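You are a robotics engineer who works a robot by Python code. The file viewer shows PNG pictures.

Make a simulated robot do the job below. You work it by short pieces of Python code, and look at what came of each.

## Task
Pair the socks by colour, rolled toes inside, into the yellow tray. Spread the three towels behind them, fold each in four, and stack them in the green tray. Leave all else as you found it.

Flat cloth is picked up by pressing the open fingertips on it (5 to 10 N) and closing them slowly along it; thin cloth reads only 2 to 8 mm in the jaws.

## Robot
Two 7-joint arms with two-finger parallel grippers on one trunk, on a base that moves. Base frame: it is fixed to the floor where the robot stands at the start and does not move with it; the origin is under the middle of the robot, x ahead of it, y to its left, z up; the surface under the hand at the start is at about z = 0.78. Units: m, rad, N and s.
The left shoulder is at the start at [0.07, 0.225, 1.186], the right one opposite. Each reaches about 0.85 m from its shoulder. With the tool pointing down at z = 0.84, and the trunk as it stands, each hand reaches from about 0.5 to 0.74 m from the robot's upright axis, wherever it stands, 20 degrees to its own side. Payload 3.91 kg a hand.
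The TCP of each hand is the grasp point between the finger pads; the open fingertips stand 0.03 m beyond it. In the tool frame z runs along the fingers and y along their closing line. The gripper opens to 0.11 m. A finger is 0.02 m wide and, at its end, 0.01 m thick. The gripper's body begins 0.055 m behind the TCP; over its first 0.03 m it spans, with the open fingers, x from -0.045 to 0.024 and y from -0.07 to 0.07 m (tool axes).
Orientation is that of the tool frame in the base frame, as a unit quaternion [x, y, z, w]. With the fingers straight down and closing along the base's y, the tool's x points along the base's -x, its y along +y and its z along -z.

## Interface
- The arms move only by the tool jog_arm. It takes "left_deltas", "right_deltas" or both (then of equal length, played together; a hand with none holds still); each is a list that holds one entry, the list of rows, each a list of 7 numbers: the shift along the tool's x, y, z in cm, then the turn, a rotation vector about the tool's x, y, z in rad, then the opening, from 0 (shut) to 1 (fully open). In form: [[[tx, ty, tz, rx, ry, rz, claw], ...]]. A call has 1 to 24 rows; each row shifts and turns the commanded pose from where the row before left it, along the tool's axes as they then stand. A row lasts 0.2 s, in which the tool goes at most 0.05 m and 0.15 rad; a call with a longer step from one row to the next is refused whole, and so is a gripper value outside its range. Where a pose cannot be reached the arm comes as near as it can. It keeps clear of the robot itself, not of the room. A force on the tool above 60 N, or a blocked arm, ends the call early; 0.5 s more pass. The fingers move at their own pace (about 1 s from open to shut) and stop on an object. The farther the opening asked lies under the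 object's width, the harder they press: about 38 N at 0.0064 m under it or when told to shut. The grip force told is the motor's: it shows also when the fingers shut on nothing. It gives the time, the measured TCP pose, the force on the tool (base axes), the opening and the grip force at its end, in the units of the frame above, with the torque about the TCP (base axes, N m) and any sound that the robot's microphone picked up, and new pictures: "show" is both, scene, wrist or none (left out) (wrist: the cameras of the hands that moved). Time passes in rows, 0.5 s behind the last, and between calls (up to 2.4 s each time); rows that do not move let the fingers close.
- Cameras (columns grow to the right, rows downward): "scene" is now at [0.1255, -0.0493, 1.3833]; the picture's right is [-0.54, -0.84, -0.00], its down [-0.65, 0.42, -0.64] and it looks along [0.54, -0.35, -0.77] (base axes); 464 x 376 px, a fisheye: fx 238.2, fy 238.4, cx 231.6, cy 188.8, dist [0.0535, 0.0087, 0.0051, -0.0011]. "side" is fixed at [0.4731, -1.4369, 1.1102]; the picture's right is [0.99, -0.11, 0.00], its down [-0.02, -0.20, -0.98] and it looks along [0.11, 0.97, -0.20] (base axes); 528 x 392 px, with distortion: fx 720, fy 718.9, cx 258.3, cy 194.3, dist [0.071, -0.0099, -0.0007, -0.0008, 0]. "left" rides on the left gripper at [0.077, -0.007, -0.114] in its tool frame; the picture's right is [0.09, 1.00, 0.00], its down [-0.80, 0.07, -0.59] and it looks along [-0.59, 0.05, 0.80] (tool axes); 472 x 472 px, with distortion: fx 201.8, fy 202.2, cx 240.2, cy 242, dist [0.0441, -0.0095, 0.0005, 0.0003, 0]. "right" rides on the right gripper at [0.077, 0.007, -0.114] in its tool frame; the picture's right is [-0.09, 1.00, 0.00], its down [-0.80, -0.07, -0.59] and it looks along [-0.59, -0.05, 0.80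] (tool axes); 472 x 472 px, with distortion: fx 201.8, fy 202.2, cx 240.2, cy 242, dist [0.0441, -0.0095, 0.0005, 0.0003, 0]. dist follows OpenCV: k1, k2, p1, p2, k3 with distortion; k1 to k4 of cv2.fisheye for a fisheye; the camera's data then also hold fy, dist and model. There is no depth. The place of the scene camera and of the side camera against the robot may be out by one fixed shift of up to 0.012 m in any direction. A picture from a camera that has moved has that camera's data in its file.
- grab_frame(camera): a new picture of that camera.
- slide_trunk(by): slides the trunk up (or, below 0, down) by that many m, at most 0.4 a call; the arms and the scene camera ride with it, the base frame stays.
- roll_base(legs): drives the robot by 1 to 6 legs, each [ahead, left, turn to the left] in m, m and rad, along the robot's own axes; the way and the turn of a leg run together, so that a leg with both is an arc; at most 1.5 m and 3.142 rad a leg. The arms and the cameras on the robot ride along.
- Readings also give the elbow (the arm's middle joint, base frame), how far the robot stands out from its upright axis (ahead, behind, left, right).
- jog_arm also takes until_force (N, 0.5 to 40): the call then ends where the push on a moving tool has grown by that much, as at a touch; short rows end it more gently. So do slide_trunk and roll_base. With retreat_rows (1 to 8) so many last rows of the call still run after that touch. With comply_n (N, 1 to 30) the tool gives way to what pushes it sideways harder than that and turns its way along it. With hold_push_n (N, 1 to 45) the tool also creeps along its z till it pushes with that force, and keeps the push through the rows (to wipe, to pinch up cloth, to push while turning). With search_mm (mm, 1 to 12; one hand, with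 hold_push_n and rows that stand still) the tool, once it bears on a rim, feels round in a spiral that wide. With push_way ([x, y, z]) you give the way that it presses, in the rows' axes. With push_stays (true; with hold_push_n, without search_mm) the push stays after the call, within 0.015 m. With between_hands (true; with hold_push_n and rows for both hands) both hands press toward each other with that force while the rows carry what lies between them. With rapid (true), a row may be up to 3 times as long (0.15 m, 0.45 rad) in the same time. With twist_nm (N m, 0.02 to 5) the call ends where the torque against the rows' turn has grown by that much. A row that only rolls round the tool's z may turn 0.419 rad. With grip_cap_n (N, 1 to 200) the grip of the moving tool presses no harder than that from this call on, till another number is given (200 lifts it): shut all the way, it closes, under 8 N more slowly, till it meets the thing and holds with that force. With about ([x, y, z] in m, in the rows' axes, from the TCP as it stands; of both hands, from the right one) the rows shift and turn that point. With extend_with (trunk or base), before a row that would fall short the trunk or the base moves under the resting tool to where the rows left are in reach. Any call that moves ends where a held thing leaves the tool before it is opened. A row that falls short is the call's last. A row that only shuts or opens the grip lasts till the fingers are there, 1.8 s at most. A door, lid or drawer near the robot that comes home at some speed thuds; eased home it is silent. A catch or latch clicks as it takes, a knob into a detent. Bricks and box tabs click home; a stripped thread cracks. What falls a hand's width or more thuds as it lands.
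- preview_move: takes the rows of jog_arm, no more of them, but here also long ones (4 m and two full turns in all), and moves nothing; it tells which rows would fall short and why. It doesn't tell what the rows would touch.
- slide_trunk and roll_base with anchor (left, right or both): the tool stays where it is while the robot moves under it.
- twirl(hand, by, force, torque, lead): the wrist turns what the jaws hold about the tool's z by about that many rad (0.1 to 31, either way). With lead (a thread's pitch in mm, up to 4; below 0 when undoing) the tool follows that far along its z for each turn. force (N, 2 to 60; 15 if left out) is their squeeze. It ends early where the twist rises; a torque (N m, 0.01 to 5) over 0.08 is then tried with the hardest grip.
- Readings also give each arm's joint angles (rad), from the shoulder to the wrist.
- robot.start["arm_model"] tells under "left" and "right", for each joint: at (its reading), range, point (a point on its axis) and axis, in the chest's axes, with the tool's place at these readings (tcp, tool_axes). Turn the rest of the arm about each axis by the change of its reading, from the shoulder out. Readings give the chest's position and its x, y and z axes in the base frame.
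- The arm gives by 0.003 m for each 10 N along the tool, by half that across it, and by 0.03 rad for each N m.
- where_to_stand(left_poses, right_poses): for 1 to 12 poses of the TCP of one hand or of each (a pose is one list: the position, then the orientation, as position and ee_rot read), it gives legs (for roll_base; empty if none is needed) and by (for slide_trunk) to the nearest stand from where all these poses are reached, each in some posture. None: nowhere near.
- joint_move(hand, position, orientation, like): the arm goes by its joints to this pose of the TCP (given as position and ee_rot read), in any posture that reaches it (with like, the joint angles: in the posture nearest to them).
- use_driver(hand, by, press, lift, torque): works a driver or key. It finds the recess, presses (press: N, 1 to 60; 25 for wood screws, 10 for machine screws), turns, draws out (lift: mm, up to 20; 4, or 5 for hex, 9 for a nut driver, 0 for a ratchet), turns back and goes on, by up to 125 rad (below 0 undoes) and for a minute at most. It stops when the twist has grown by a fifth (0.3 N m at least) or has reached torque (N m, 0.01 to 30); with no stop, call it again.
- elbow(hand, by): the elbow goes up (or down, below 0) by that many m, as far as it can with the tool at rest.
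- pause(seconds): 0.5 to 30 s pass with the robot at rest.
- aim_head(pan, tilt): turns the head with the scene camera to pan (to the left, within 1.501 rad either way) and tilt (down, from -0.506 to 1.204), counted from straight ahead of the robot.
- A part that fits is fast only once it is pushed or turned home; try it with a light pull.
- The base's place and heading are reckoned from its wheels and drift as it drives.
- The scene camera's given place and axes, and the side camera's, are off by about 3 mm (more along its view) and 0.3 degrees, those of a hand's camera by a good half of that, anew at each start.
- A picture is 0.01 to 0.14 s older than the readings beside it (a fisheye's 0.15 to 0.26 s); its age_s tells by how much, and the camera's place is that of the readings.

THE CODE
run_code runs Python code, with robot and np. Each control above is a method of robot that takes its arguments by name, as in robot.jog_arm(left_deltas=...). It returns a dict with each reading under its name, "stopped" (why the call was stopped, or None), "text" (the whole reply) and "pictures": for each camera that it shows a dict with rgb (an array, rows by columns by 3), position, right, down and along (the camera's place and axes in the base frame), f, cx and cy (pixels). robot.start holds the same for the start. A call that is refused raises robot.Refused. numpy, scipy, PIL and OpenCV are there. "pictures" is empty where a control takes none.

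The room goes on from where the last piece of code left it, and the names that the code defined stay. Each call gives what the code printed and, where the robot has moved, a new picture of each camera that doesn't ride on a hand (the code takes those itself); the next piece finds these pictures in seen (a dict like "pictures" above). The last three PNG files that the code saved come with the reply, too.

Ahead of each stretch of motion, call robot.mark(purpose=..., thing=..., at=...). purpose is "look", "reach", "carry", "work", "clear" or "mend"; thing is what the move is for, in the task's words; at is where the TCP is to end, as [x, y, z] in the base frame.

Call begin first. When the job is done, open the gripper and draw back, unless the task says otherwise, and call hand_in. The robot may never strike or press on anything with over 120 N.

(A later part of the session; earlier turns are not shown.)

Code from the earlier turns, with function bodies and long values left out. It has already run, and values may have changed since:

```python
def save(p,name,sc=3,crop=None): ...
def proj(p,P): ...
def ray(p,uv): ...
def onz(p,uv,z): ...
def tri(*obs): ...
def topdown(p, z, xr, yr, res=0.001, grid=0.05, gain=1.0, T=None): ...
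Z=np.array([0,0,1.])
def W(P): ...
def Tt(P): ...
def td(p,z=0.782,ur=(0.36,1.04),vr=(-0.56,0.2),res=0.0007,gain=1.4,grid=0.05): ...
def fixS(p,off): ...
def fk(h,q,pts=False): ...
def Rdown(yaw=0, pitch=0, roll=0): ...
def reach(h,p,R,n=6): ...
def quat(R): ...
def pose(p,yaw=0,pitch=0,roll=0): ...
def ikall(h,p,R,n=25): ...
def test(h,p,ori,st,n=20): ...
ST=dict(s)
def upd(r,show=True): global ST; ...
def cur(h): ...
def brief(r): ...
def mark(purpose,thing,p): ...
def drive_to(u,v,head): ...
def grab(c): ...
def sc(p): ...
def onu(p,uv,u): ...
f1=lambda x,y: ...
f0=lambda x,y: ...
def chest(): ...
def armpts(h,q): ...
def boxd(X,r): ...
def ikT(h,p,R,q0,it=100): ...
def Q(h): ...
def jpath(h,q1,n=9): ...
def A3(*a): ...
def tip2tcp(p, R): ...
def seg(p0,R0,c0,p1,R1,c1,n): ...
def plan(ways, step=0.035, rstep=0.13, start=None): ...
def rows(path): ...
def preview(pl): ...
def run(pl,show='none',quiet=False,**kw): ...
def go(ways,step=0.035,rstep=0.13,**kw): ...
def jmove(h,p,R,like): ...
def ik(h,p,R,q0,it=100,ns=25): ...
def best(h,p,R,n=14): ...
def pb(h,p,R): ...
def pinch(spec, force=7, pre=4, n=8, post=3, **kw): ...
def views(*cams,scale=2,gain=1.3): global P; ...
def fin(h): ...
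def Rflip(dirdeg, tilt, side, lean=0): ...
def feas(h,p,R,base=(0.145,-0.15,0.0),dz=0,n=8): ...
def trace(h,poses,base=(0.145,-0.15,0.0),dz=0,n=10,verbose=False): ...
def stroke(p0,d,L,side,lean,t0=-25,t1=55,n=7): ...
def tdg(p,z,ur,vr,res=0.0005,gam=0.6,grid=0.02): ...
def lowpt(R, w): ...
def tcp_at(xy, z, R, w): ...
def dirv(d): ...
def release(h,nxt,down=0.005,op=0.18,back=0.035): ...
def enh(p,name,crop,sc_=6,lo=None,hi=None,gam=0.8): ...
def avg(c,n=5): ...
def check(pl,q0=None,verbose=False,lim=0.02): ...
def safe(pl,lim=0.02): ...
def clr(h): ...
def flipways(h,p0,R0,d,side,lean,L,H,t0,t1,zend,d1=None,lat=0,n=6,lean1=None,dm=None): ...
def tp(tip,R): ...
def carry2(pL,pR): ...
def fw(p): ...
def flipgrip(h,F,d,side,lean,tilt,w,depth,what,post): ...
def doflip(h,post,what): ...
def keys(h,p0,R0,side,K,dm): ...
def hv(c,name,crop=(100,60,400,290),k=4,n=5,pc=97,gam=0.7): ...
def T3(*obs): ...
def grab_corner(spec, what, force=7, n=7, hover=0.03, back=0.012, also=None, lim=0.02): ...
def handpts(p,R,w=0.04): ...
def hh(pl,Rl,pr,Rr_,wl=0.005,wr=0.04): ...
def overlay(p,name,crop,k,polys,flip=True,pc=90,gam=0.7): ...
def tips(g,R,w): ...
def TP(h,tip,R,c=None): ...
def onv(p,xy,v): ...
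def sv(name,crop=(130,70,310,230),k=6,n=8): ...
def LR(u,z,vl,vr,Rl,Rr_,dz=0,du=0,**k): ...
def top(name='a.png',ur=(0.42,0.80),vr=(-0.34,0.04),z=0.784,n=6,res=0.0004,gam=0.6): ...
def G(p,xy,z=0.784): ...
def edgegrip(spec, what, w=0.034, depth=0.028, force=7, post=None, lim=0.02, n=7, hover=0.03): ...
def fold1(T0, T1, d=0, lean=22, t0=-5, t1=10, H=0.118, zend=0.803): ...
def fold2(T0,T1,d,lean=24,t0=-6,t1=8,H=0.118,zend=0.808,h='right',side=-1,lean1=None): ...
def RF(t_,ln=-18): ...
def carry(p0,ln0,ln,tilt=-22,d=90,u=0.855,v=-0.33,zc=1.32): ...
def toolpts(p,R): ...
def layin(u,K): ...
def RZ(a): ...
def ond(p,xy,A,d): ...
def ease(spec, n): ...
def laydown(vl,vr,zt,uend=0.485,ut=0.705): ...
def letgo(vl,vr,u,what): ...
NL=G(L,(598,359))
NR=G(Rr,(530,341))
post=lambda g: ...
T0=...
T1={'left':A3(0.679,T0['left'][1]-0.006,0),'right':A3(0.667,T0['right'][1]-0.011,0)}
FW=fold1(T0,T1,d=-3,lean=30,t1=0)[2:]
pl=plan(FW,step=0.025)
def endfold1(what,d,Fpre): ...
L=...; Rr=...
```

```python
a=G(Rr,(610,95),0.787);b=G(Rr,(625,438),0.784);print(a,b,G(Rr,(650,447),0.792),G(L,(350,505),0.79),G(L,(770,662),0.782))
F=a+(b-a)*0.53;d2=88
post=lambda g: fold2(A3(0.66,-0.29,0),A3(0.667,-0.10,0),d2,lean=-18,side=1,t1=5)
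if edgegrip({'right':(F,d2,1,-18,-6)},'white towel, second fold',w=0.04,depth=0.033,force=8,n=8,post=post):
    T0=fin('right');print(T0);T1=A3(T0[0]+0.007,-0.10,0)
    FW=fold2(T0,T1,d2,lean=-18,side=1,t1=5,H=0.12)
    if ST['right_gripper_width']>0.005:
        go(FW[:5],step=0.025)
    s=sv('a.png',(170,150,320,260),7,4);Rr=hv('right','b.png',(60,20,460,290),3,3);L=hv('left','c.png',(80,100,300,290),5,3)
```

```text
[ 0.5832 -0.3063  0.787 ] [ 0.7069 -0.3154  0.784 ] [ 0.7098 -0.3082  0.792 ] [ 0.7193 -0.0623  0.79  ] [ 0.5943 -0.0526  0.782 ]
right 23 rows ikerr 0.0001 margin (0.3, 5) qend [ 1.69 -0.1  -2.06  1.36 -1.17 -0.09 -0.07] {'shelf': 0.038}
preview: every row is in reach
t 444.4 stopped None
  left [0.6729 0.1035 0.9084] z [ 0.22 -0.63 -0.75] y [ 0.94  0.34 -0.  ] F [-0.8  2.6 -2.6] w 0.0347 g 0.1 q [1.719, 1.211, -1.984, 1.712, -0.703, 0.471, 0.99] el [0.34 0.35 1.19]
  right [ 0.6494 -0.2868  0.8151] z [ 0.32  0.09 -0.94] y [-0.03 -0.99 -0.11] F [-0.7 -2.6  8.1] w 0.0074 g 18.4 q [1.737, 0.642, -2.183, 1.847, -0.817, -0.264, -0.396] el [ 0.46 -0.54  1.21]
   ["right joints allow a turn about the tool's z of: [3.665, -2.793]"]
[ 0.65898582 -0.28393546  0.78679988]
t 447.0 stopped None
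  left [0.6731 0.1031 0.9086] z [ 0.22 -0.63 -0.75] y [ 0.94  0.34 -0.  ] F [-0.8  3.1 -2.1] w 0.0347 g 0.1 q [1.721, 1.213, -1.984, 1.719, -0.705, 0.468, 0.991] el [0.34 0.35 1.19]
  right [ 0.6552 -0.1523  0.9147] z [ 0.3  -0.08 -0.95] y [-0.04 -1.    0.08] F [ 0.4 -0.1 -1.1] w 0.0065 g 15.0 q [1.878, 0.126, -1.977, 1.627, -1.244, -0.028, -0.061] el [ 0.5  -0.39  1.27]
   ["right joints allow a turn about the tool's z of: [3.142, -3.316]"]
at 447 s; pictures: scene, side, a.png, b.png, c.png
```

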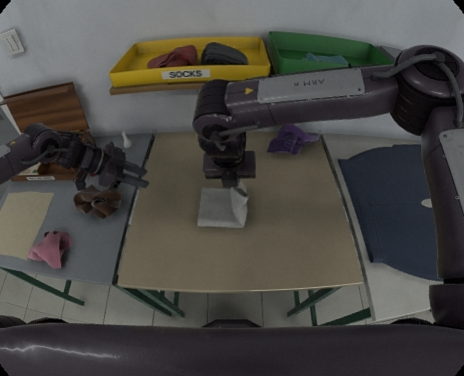

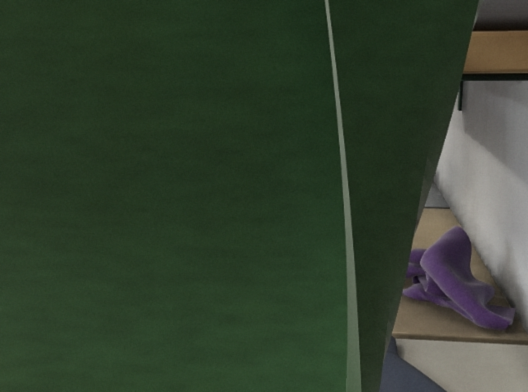

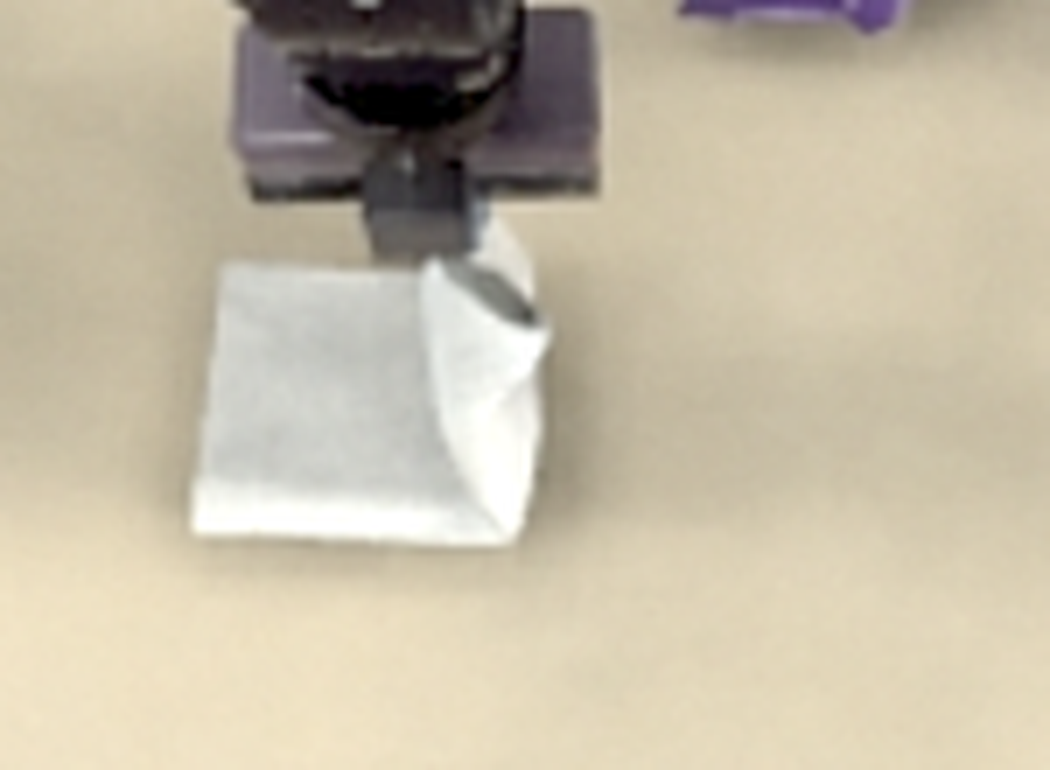

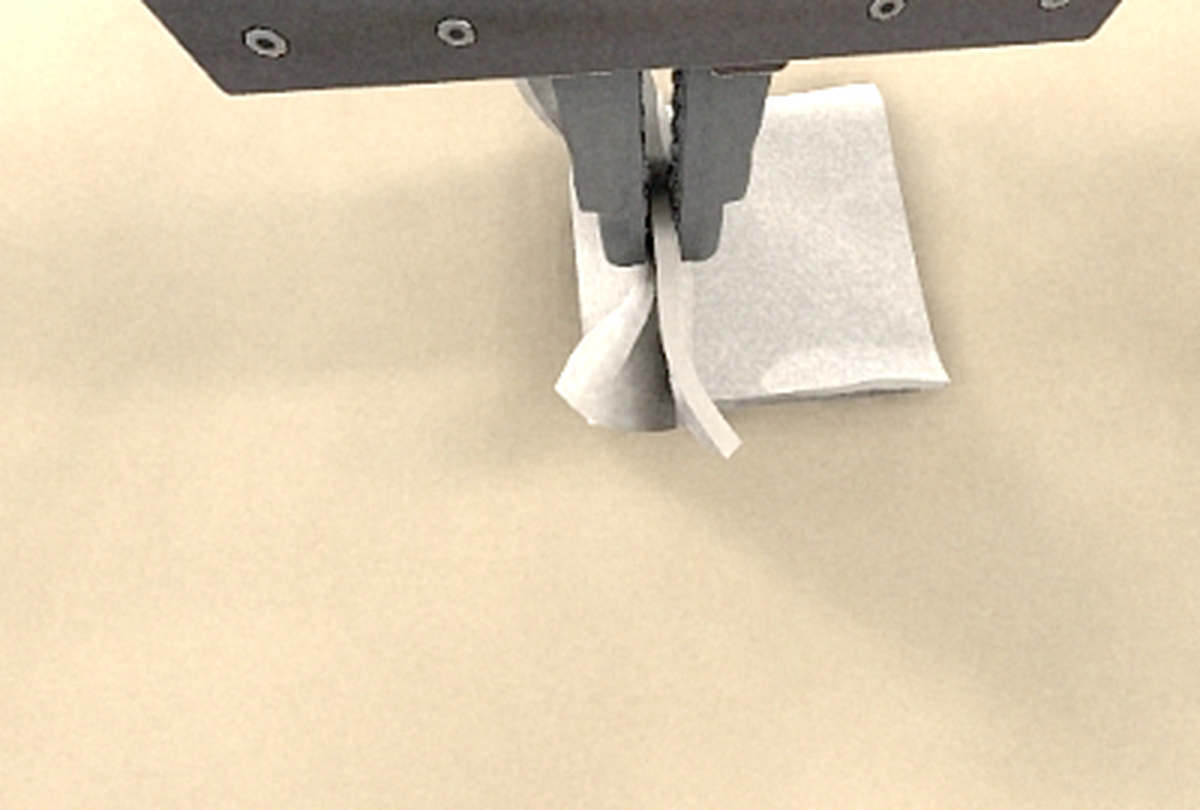

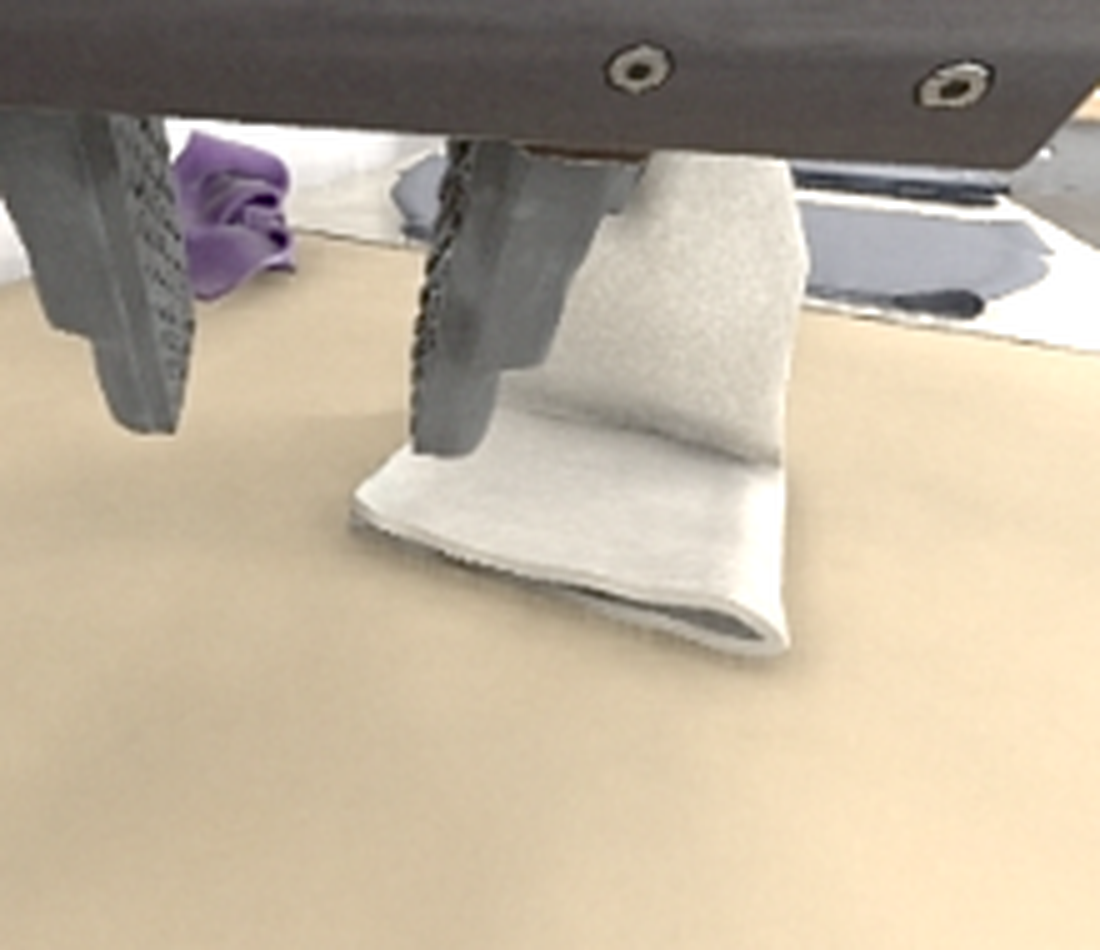

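```python
print(G(Rr,(948,380),0.79),G(Rr,(880,88),0.79))
T1=A3(T0[0]+0.005,-0.096,0);FW=fold2(T0,T1,d2,lean=-18,side=1,t1=5,H=0.12)
go(FW[5:],step=0.025,quiet=True)
Rr=hv('right','b.png',(60,20,460,290),3,3);L=hv('left','c.png',(80,100,300,290),5,3);s=sv('a.png',(170,150,320,260),7,4)
```

```text
[ 0.7167 -0.0545  0.79  ] [ 0.5939 -0.0507  0.79  ]
at 449 s; pictures: scene, side, b.png, c.png, a.png
```

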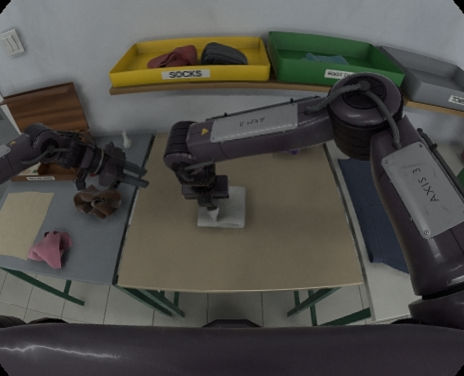

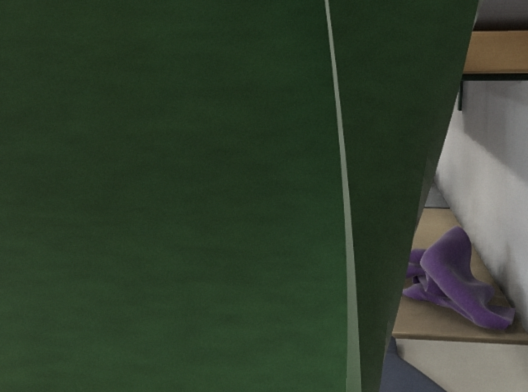

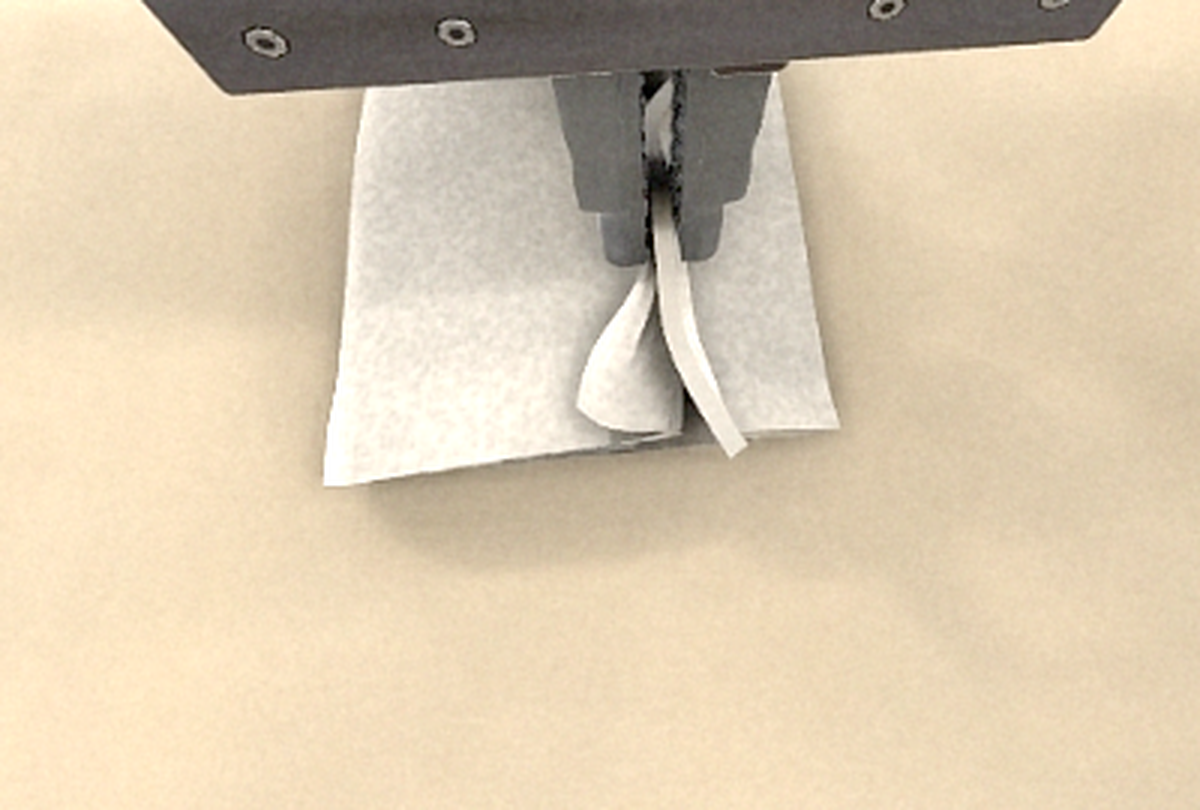

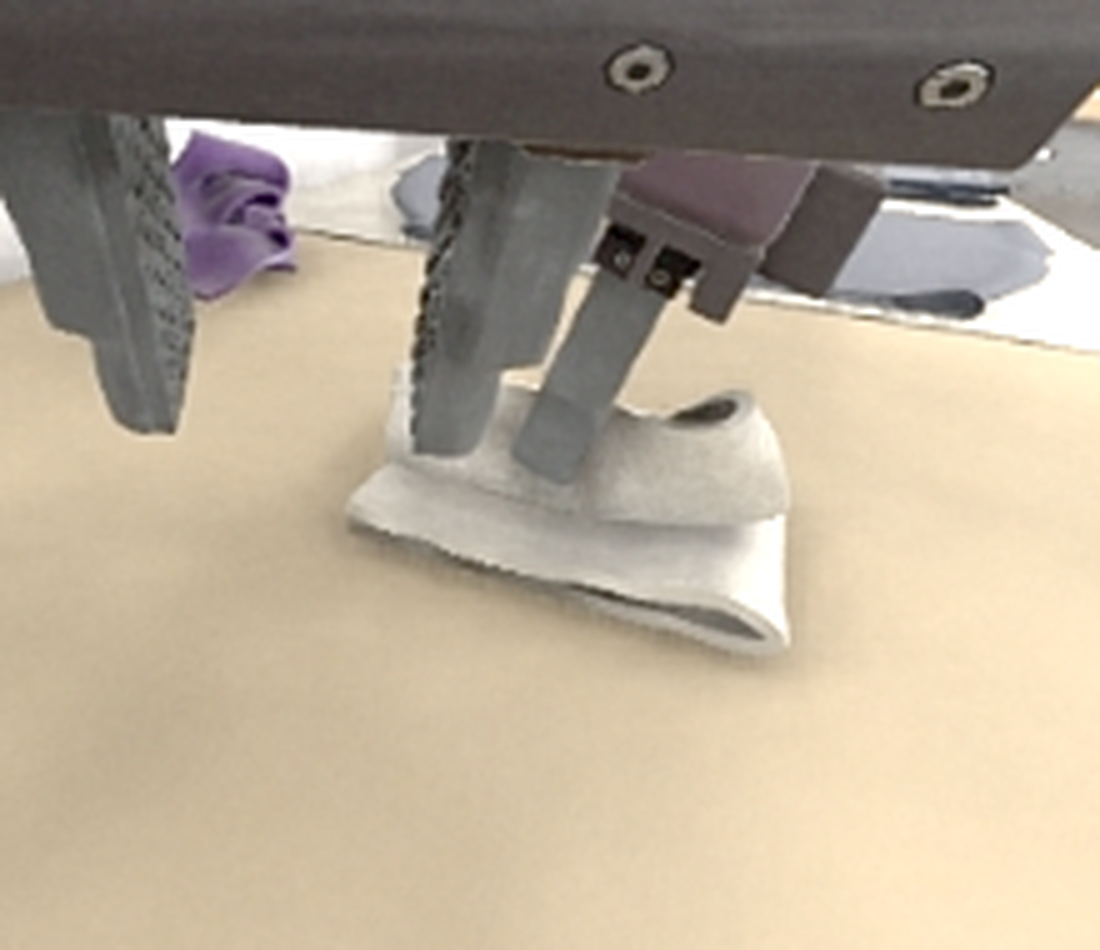

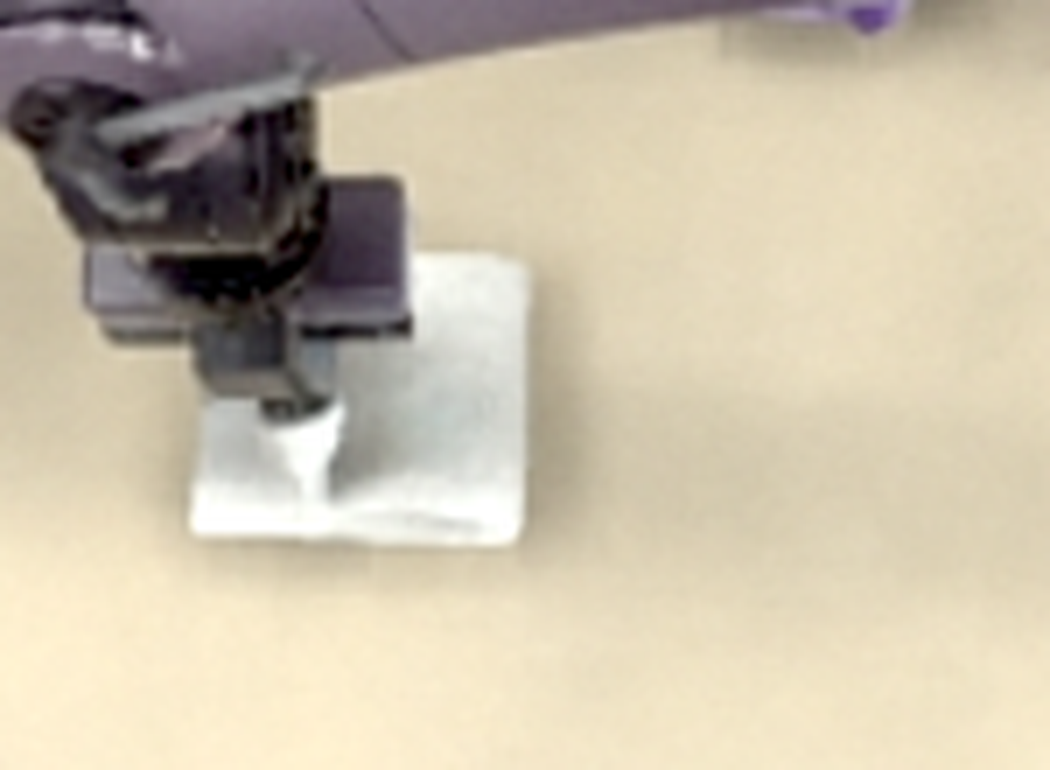

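```python
t=fin('right');w=0.028/0.11
ways=[{**TP('right',t+A3(0,0.012,-0.001),RF(0),w),'n':3},{**TP('right',t+A3(0,0.035,-0.001),RF(-7),w),'n':3},{**TP('right',t+A3(0,0.054,0.002),RF(-12),w),'n':2},
      {**TP('right',t+A3(0,0.056,0.03),RF(-14),w),'n':2},{**TP('right',(0.60,-0.125,0.865),Rflip(-2,-20,1,28),0.05/0.11)}]
pl=plan(ways,step=0.025,rstep=0.14);mark('clear','white towel, second fold',ways[-1]['right'][0])
if safe(pl): run(pl)
top(ur=(0.54,0.76),vr=(-0.24,0.0),z=0.795,res=0.0003,gam=0.8);Rr=hv('right','b.png',(60,20,460,290),3,3);L=hv('left','c.png',(80,100,300,290),5,3)
```

```text
right 21 rows ikerr 0.0 margin (0.31, 5) qend [ 1.39  0.69 -1.64  2.05 -0.88 -0.38  1.12] {}
preview: every row is in reach
t 454.0 stopped None
  left [0.6734 0.1041 0.9081] z [ 0.22 -0.63 -0.75] y [ 0.94  0.34 -0.01] F [-1.2  0.7 -0.5] w 0.0347 g 0.1 q [1.721, 1.213, -1.984, 1.714, -0.705, 0.471, 0.99] el [0.34 0.35 1.19]
  right [ 0.5901 -0.1392  0.8899] z [ 0.32  0.45 -0.83] y [-0.94  0.03 -0.34] F [-0.   3.3 -2. ] w 0.0496 g 0.1 q [1.449, 0.672, -1.684, 2.054, -0.871, -0.374, 1.161] el [ 0.46 -0.54  1.15]
   ["right joints allow a turn about the tool's z of: [2.094, -4.538]"]
at 454 s; pictures: scene, side, a.png, b.png, c.png
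```

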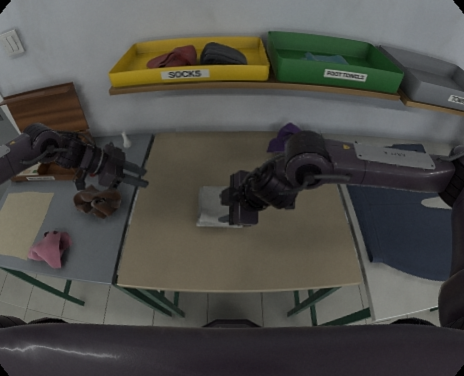

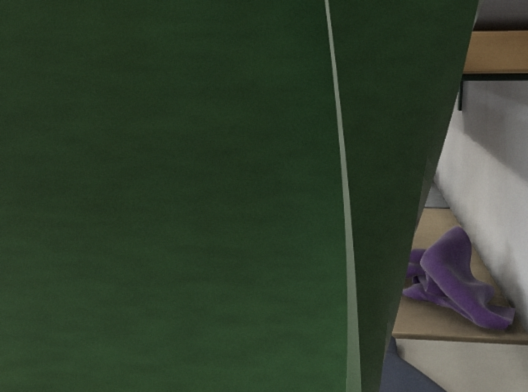

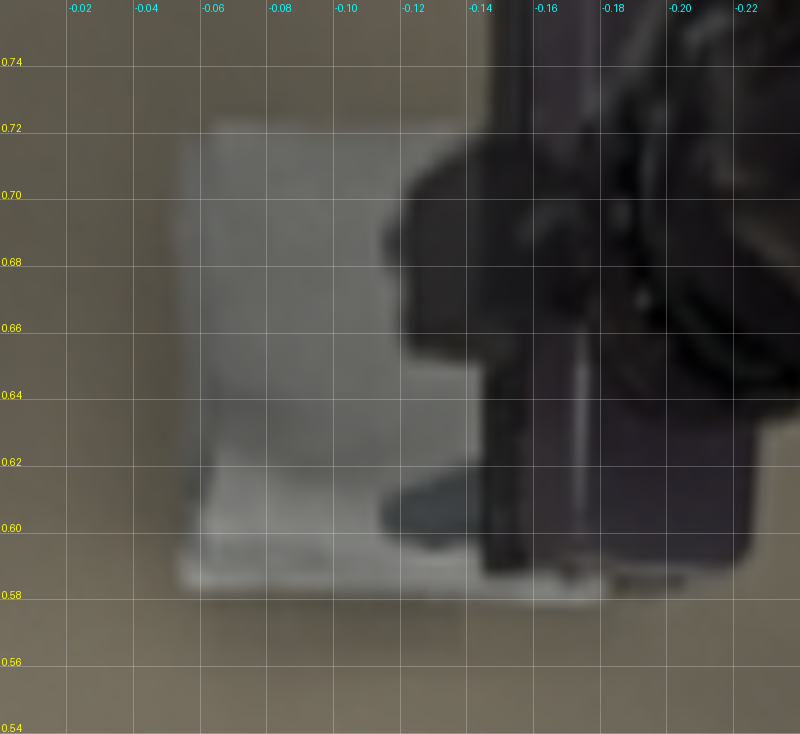

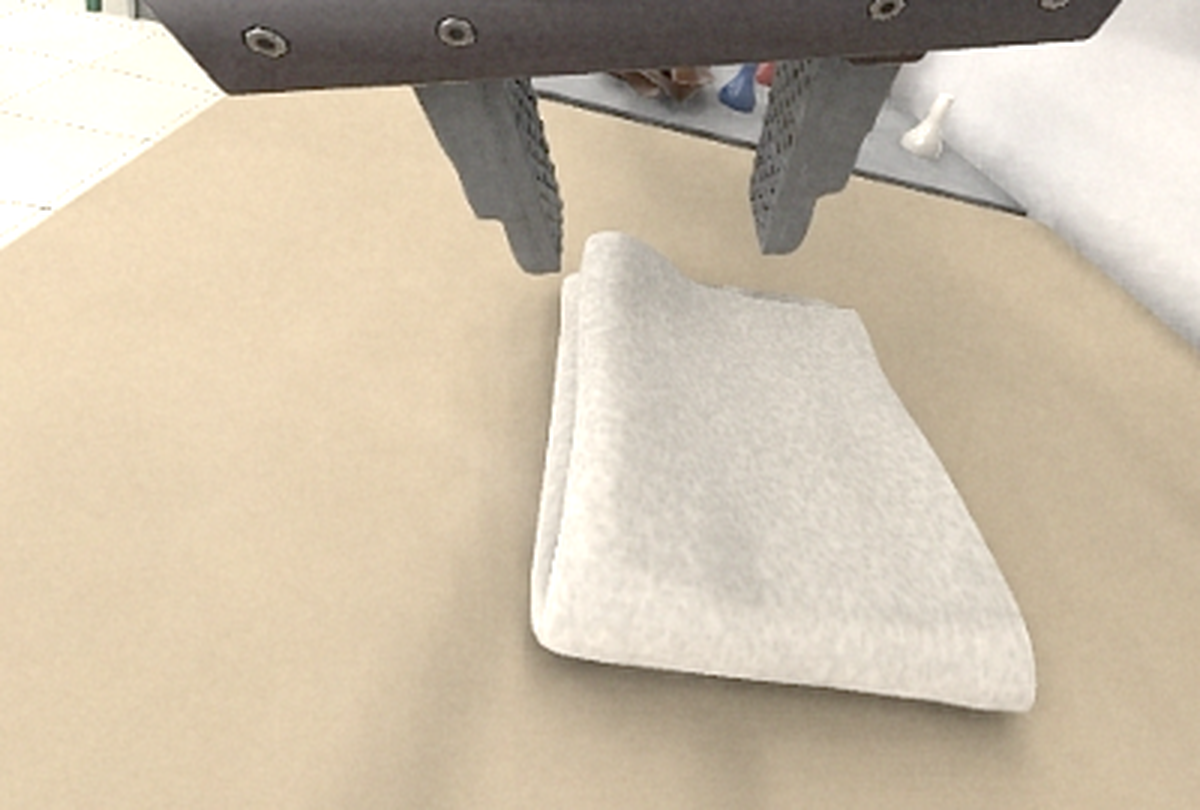

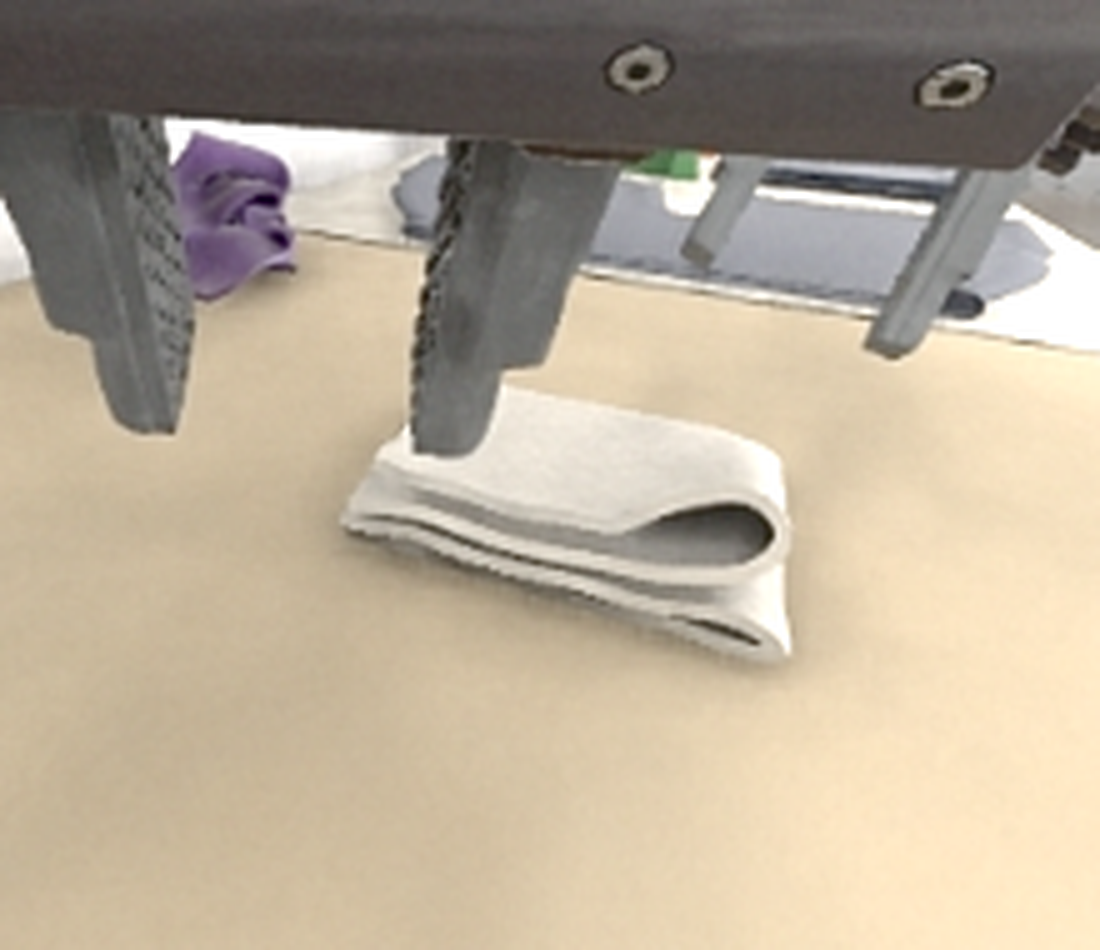

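```python
a=G(Rr,(562,285),0.788);b=G(Rr,(533,620),0.788);print(a,b)
F=A3((a[0]+b[0])/2,-0.124,0)
def carry2(t,ln0=28,ln=36,u=0.85,v=-0.48,zc=1.335,tilt=-15):
    R0=Rflip(-2,-18,1,ln0)
    return [TP('right',(t[0]+0.012,t[1],0.84),R0),TP('right',(t[0]+0.02,t[1]-0.005,0.93),R0),TP('right',(0.635,-0.27,1.09),Rflip(-35,-12,1,32)),TP('right',(0.655,-0.40,1.26),Rflip(-70,-10,1,ln)),
            TP('right',(0.73,v+0.02,zc),Rflip(-88,tilt,1,ln)),TP('right',(0.81,v,zc),Rflip(-90,tilt,1,ln)),TP('right',(u,v,zc-0.02),Rflip(-90,tilt,1,ln))]
def layin2(u,K): return [{**TP('right',(u,v,z),Rflip(-90,t_,1,ln)),'n':n} for v,z,t_,ln,n in K]
K=[(-0.48,1.28,-20,32,3),(-0.46,1.262,-22,30,2),(-0.425,1.235,-22,29,3),(-0.39,1.20,-20,28,3),(-0.372,1.175,-18,28,2)]
R=Rflip(-2,-22,1,28);g=tcp_at(F+dirv(-2)*0.015,0.782,R,0.05)
pl=plan([{'right':(g,R,0.45)},{'right':(g+dirv(-2)*0.02,R,0)}]+carry2(A3(0.625,-0.118,0))+layin2(0.85,K));safe(pl,0.012)
print(preview(plan(carry2(A3(0.625,-0.118,0))[2:]+layin2(0.85,K),step=0.06)))
```

```text
[ 0.5897 -0.0586  0.788 ] [ 0.5873 -0.1781  0.788 ]
right 43 rows ikerr 0.0002 margin (0.06, 5) qend [ 2.32  0.16 -2.35  0.95 -1.29  0.42  2.17] {'gfront': 0.033, 'gleft': 0.036}
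preview: every row is in reach
preview: every row is in reach
every row is in reach
at 454 s; pictures: scene, side
```

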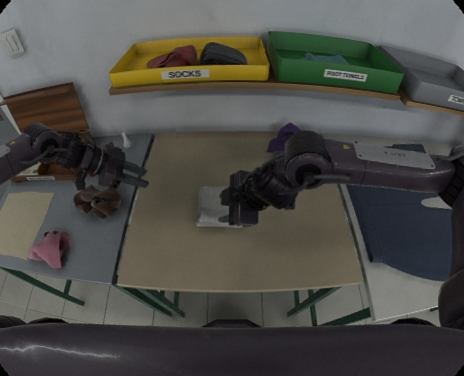

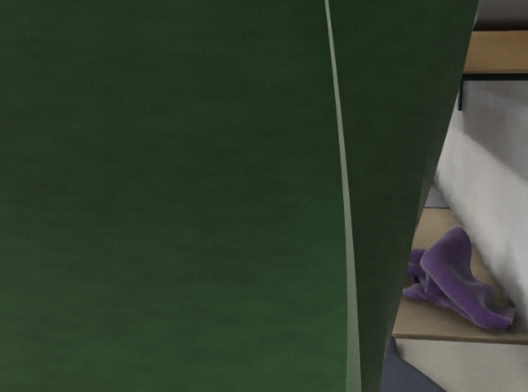

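```python
def scoop(h,F,d,side,lean,what,w=0.05,depth=0.042,t0=-10,t1=-22,wend=0.012,force=8,n=8):
    F=A3(F[0],F[1],0)
    def pose(w_,t_): R=Rflip(d,t_,side,lean);return tcp_at(F+dirv(d)*(depth-w_/2),0.782,R,w_),R
    g,R=pose(w,t0)
    ways=[{h:(g+Z*0.035-dirv(d)*0.005,R,w/0.11),'n':2},{h:(g+Z*0.016,None,None),'n':2},{h:(g+Z*0.004,None,None),'n':2}]
    g1,R1=pose(wend,t1)
    if not safe(plan(ways+[{h:(g1,R1,0)}])): return False
    mark('reach',what,g);go(ways,quiet=True);mark('work',what,g1)
    p,Rc=cur(h);W_=[{h:(p,Rc,None),'n':3}]
    for k in range(1,n+1):
        wc=w*(1-k/n);w_=max(wend,w*(1-max(0,k-0.5)/n));f=(w-w_)/(w-wend);gk,Rk=pose(w_,t0+(t1-t0)*f**1.4)
        W_.append({h:(p+gk-g,Rk,wc/0.11)})
    W_.append({h:(None,None,0),'n':3})
    go(W_,hold_push_n=force,push_way=[float(x) for x in Rc.T@A3(0,0,-1)]);return True
if scoop('right',F,-2,1,28,'white towel, folded'):
    Rr=hv('right','b.png',(60,20,460,290),3,3);L=hv('left','c.png',(80,100,300,290),5,3);print(fin('right'))
```

```text
right 8 rows ikerr 0.0 margin (0.55, 4) qend [ 1.18  0.64 -1.63  1.86 -0.71 -0.47  0.85] {'table': 0.044}
preview: every row is in reach
t 458.7 stopped None
  left [0.6729 0.1036 0.9084] z [ 0.22 -0.63 -0.75] y [ 0.94  0.34 -0.  ] F [-1.2  1.2 -1.2] w 0.0347 g 0.0 q [1.719, 1.211, -1.984, 1.712, -0.703, 0.471, 0.99] el [0.34 0.35 1.19]
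  right [ 0.6123 -0.1289  0.8171] z [ 0.35  0.46 -0.82] y [-0.93  0.03 -0.38] F [-2.2  1.9  7.3] w 0.0102 g 35.5 q [1.306, 0.609, -1.777, 1.873, -0.634, -0.433, 0.927] el [ 0.46 -0.53  1.11]
   ["right joints allow a turn about the tool's z of: [3.316, -4.363]"]
[ 0.62271173 -0.11495728  0.79264962]
at 459 s; pictures: scene, side, b.png, c.png
```

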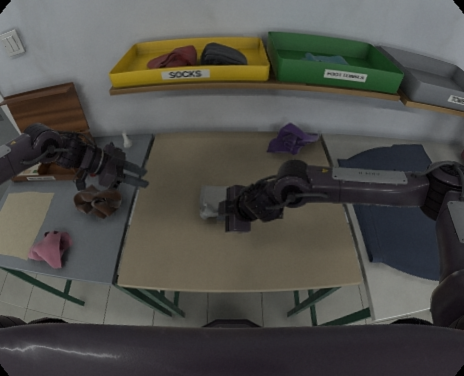

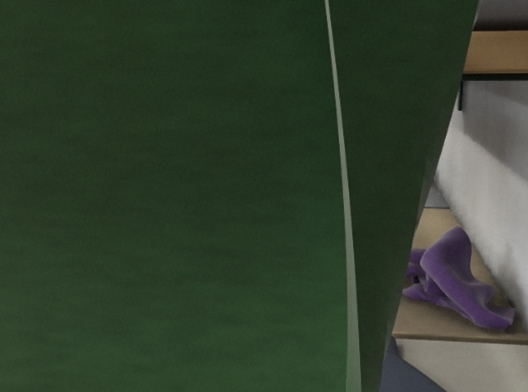

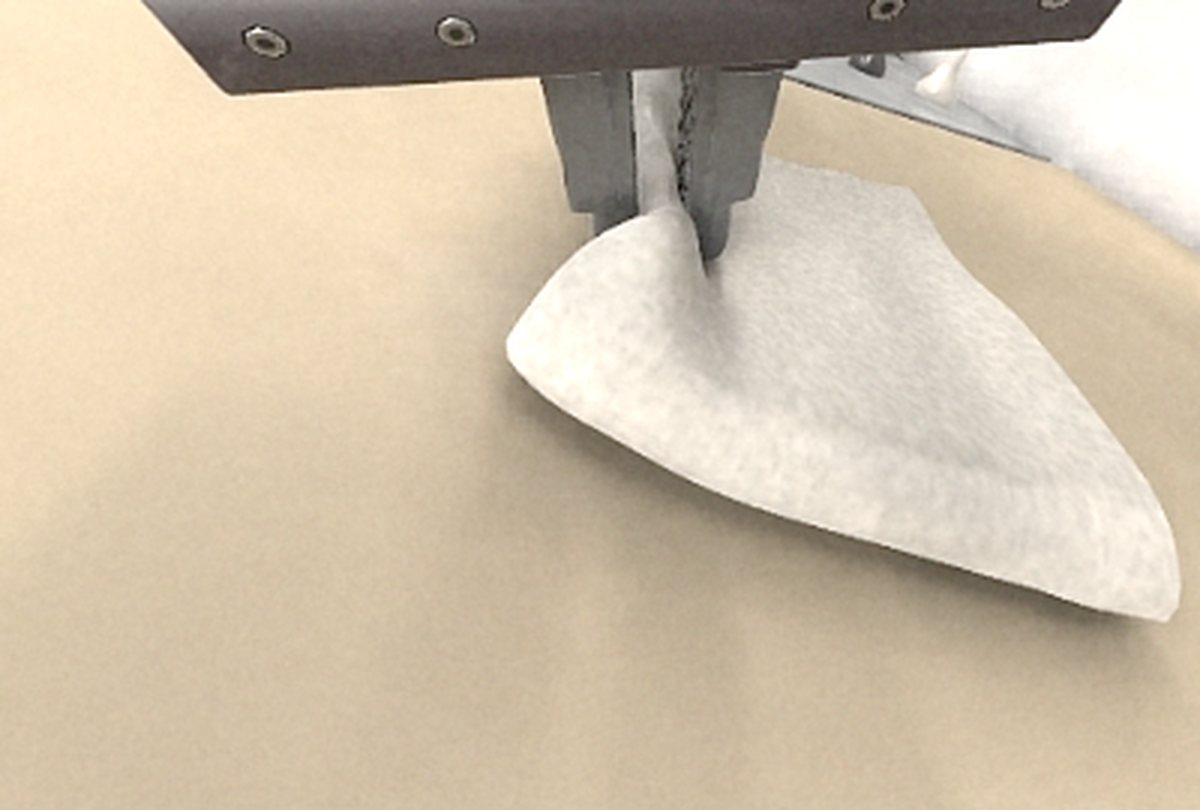

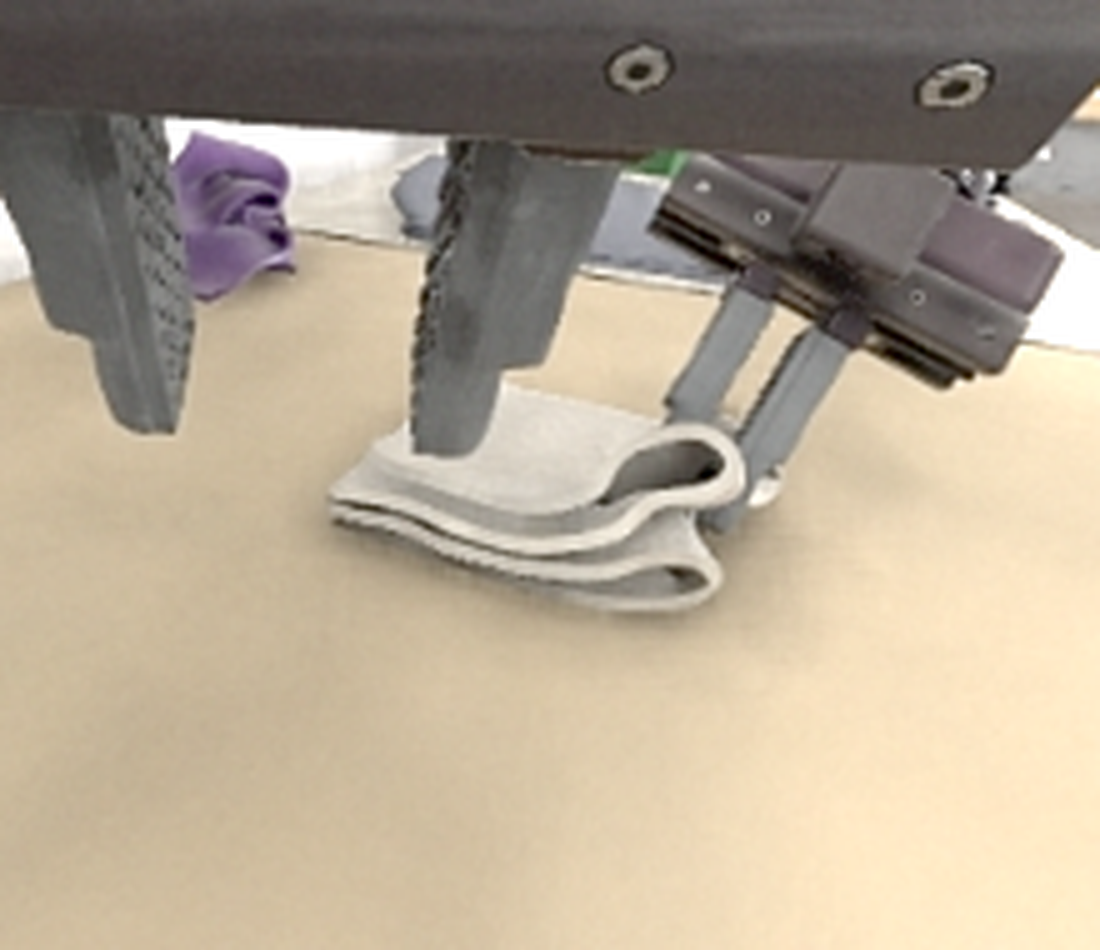

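```python
t=fin('right');CW=carry2(t)
mark('carry','white towel, folded',A3(0.835,-0.37,1.2))
go([TP('right',(t[0]+0.018,t[1],0.855),Rflip(-2,-20,1,28))],step=0.016)
Rr=hv('right','b.png',(60,20,460,290),3,3);L=hv('left','c.png',(80,100,300,290),5,3)
```

```text
t 460.2 stopped None
  left [0.6732 0.104  0.9082] z [ 0.22 -0.63 -0.75] y [ 0.94  0.34 -0.01] F [-1.3  0.5 -1.5] w 0.0347 g 0.1 q [1.721, 1.213, -1.984, 1.716, -0.703, 0.469, 0.99] el [0.34 0.35 1.19]
  right [ 0.6318 -0.1295  0.8772] z [ 0.32  0.46 -0.83] y [-0.94  0.03 -0.34] F [-0.4  2.3 -1.8] w 0.009 g 30.0 q [1.408, 0.606, -1.663, 1.881, -0.84, -0.323, 1.059] el [ 0.47 -0.53  1.14]
   ["right joints allow a turn about the tool's z of: [2.094, -4.538]"]
at 460 s; pictures: scene, side, b.png, c.png
```

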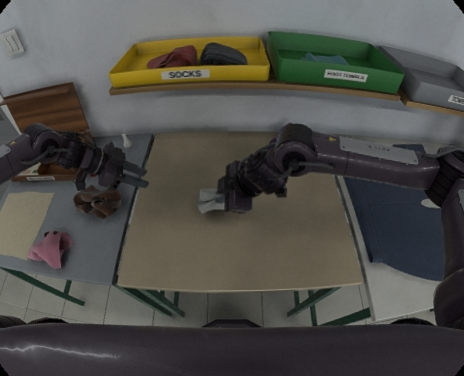

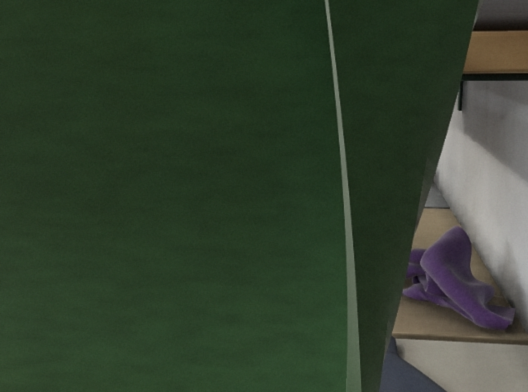

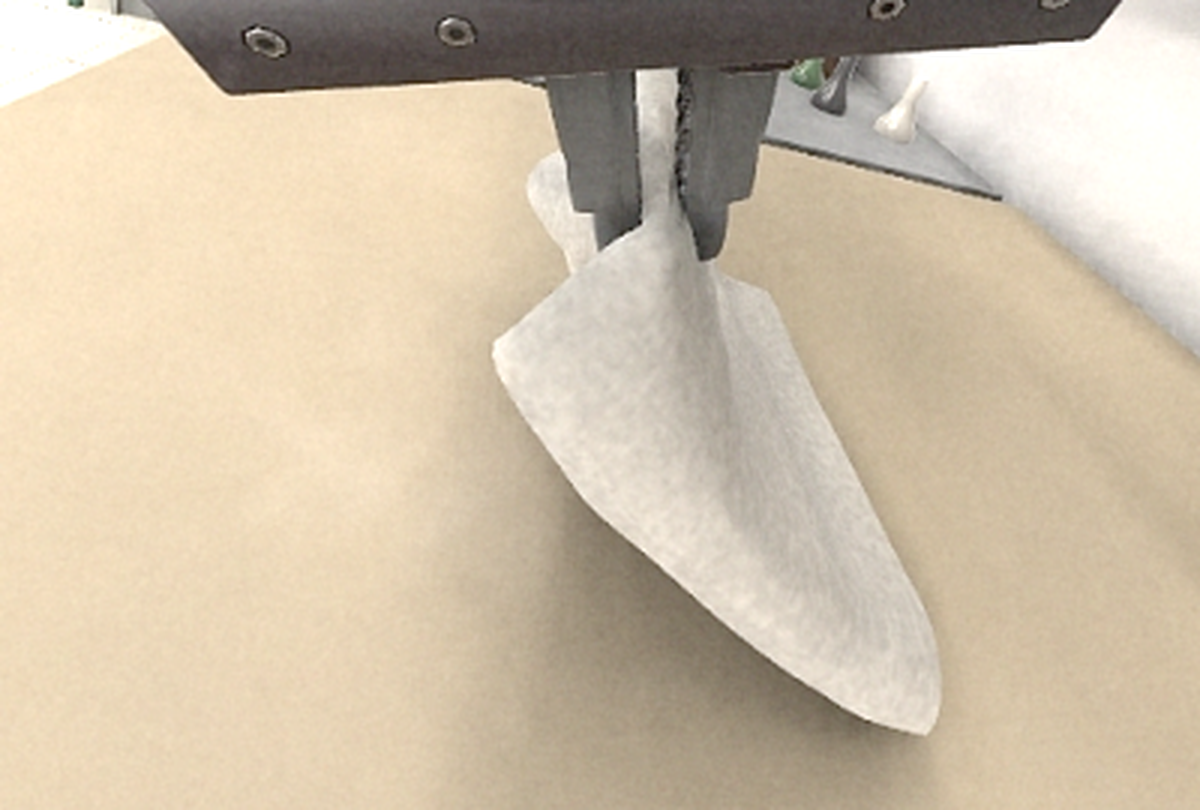

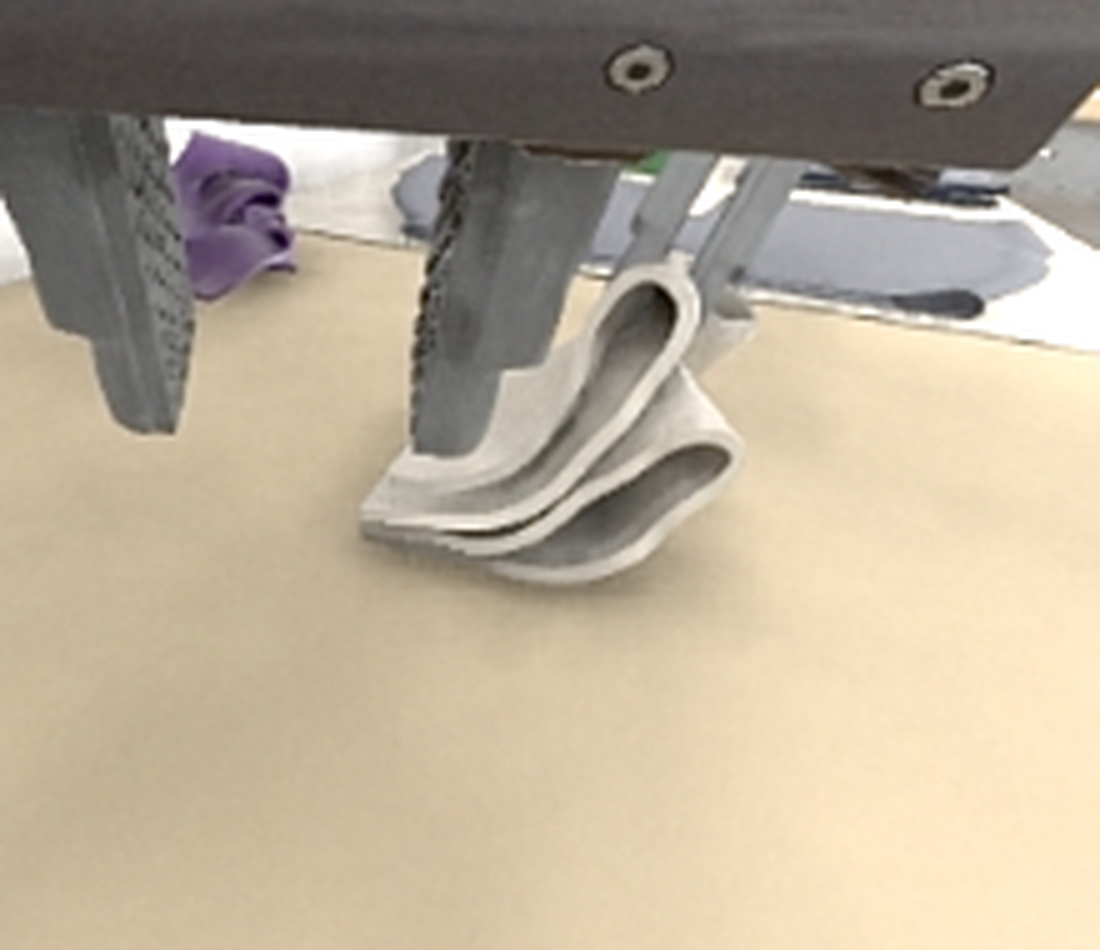

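```python
go([TP('right',(t[0]+0.025,t[1]-0.005,0.925),Rflip(-4,-18,1,28))],step=0.02)
Rr=hv('right','b.png',(60,0,460,290),3,3);L=hv('left','c.png',(80,120,300,290),5,3);s=sv('a.png',(170,130,320,250),7,4)
```

```text
t 461.5 stopped None
  left [0.6732 0.104  0.9081] z [ 0.22 -0.63 -0.75] y [ 0.94  0.34 -0.  ] F [-1.9  2.4 -1.1] w 0.0347 g 0.1 q [1.721, 1.213, -1.984, 1.716, -0.705, 0.469, 0.99] el [0.34 0.35 1.19]
  right [ 0.6387 -0.1329  0.9501] z [ 0.3   0.45 -0.84] y [-0.95  0.06 -0.31] F [-1.6  1.6 -2.4] w 0.009 g 29.7 q [1.548, 0.606, -1.567, 1.913, -1.019, -0.199, 1.23] el [ 0.47 -0.53  1.18]
   ["right joints allow a turn about the tool's z of: [1.92, -4.712]"]
at 462 s; pictures: scene, side, b.png, c.png, a.png
```

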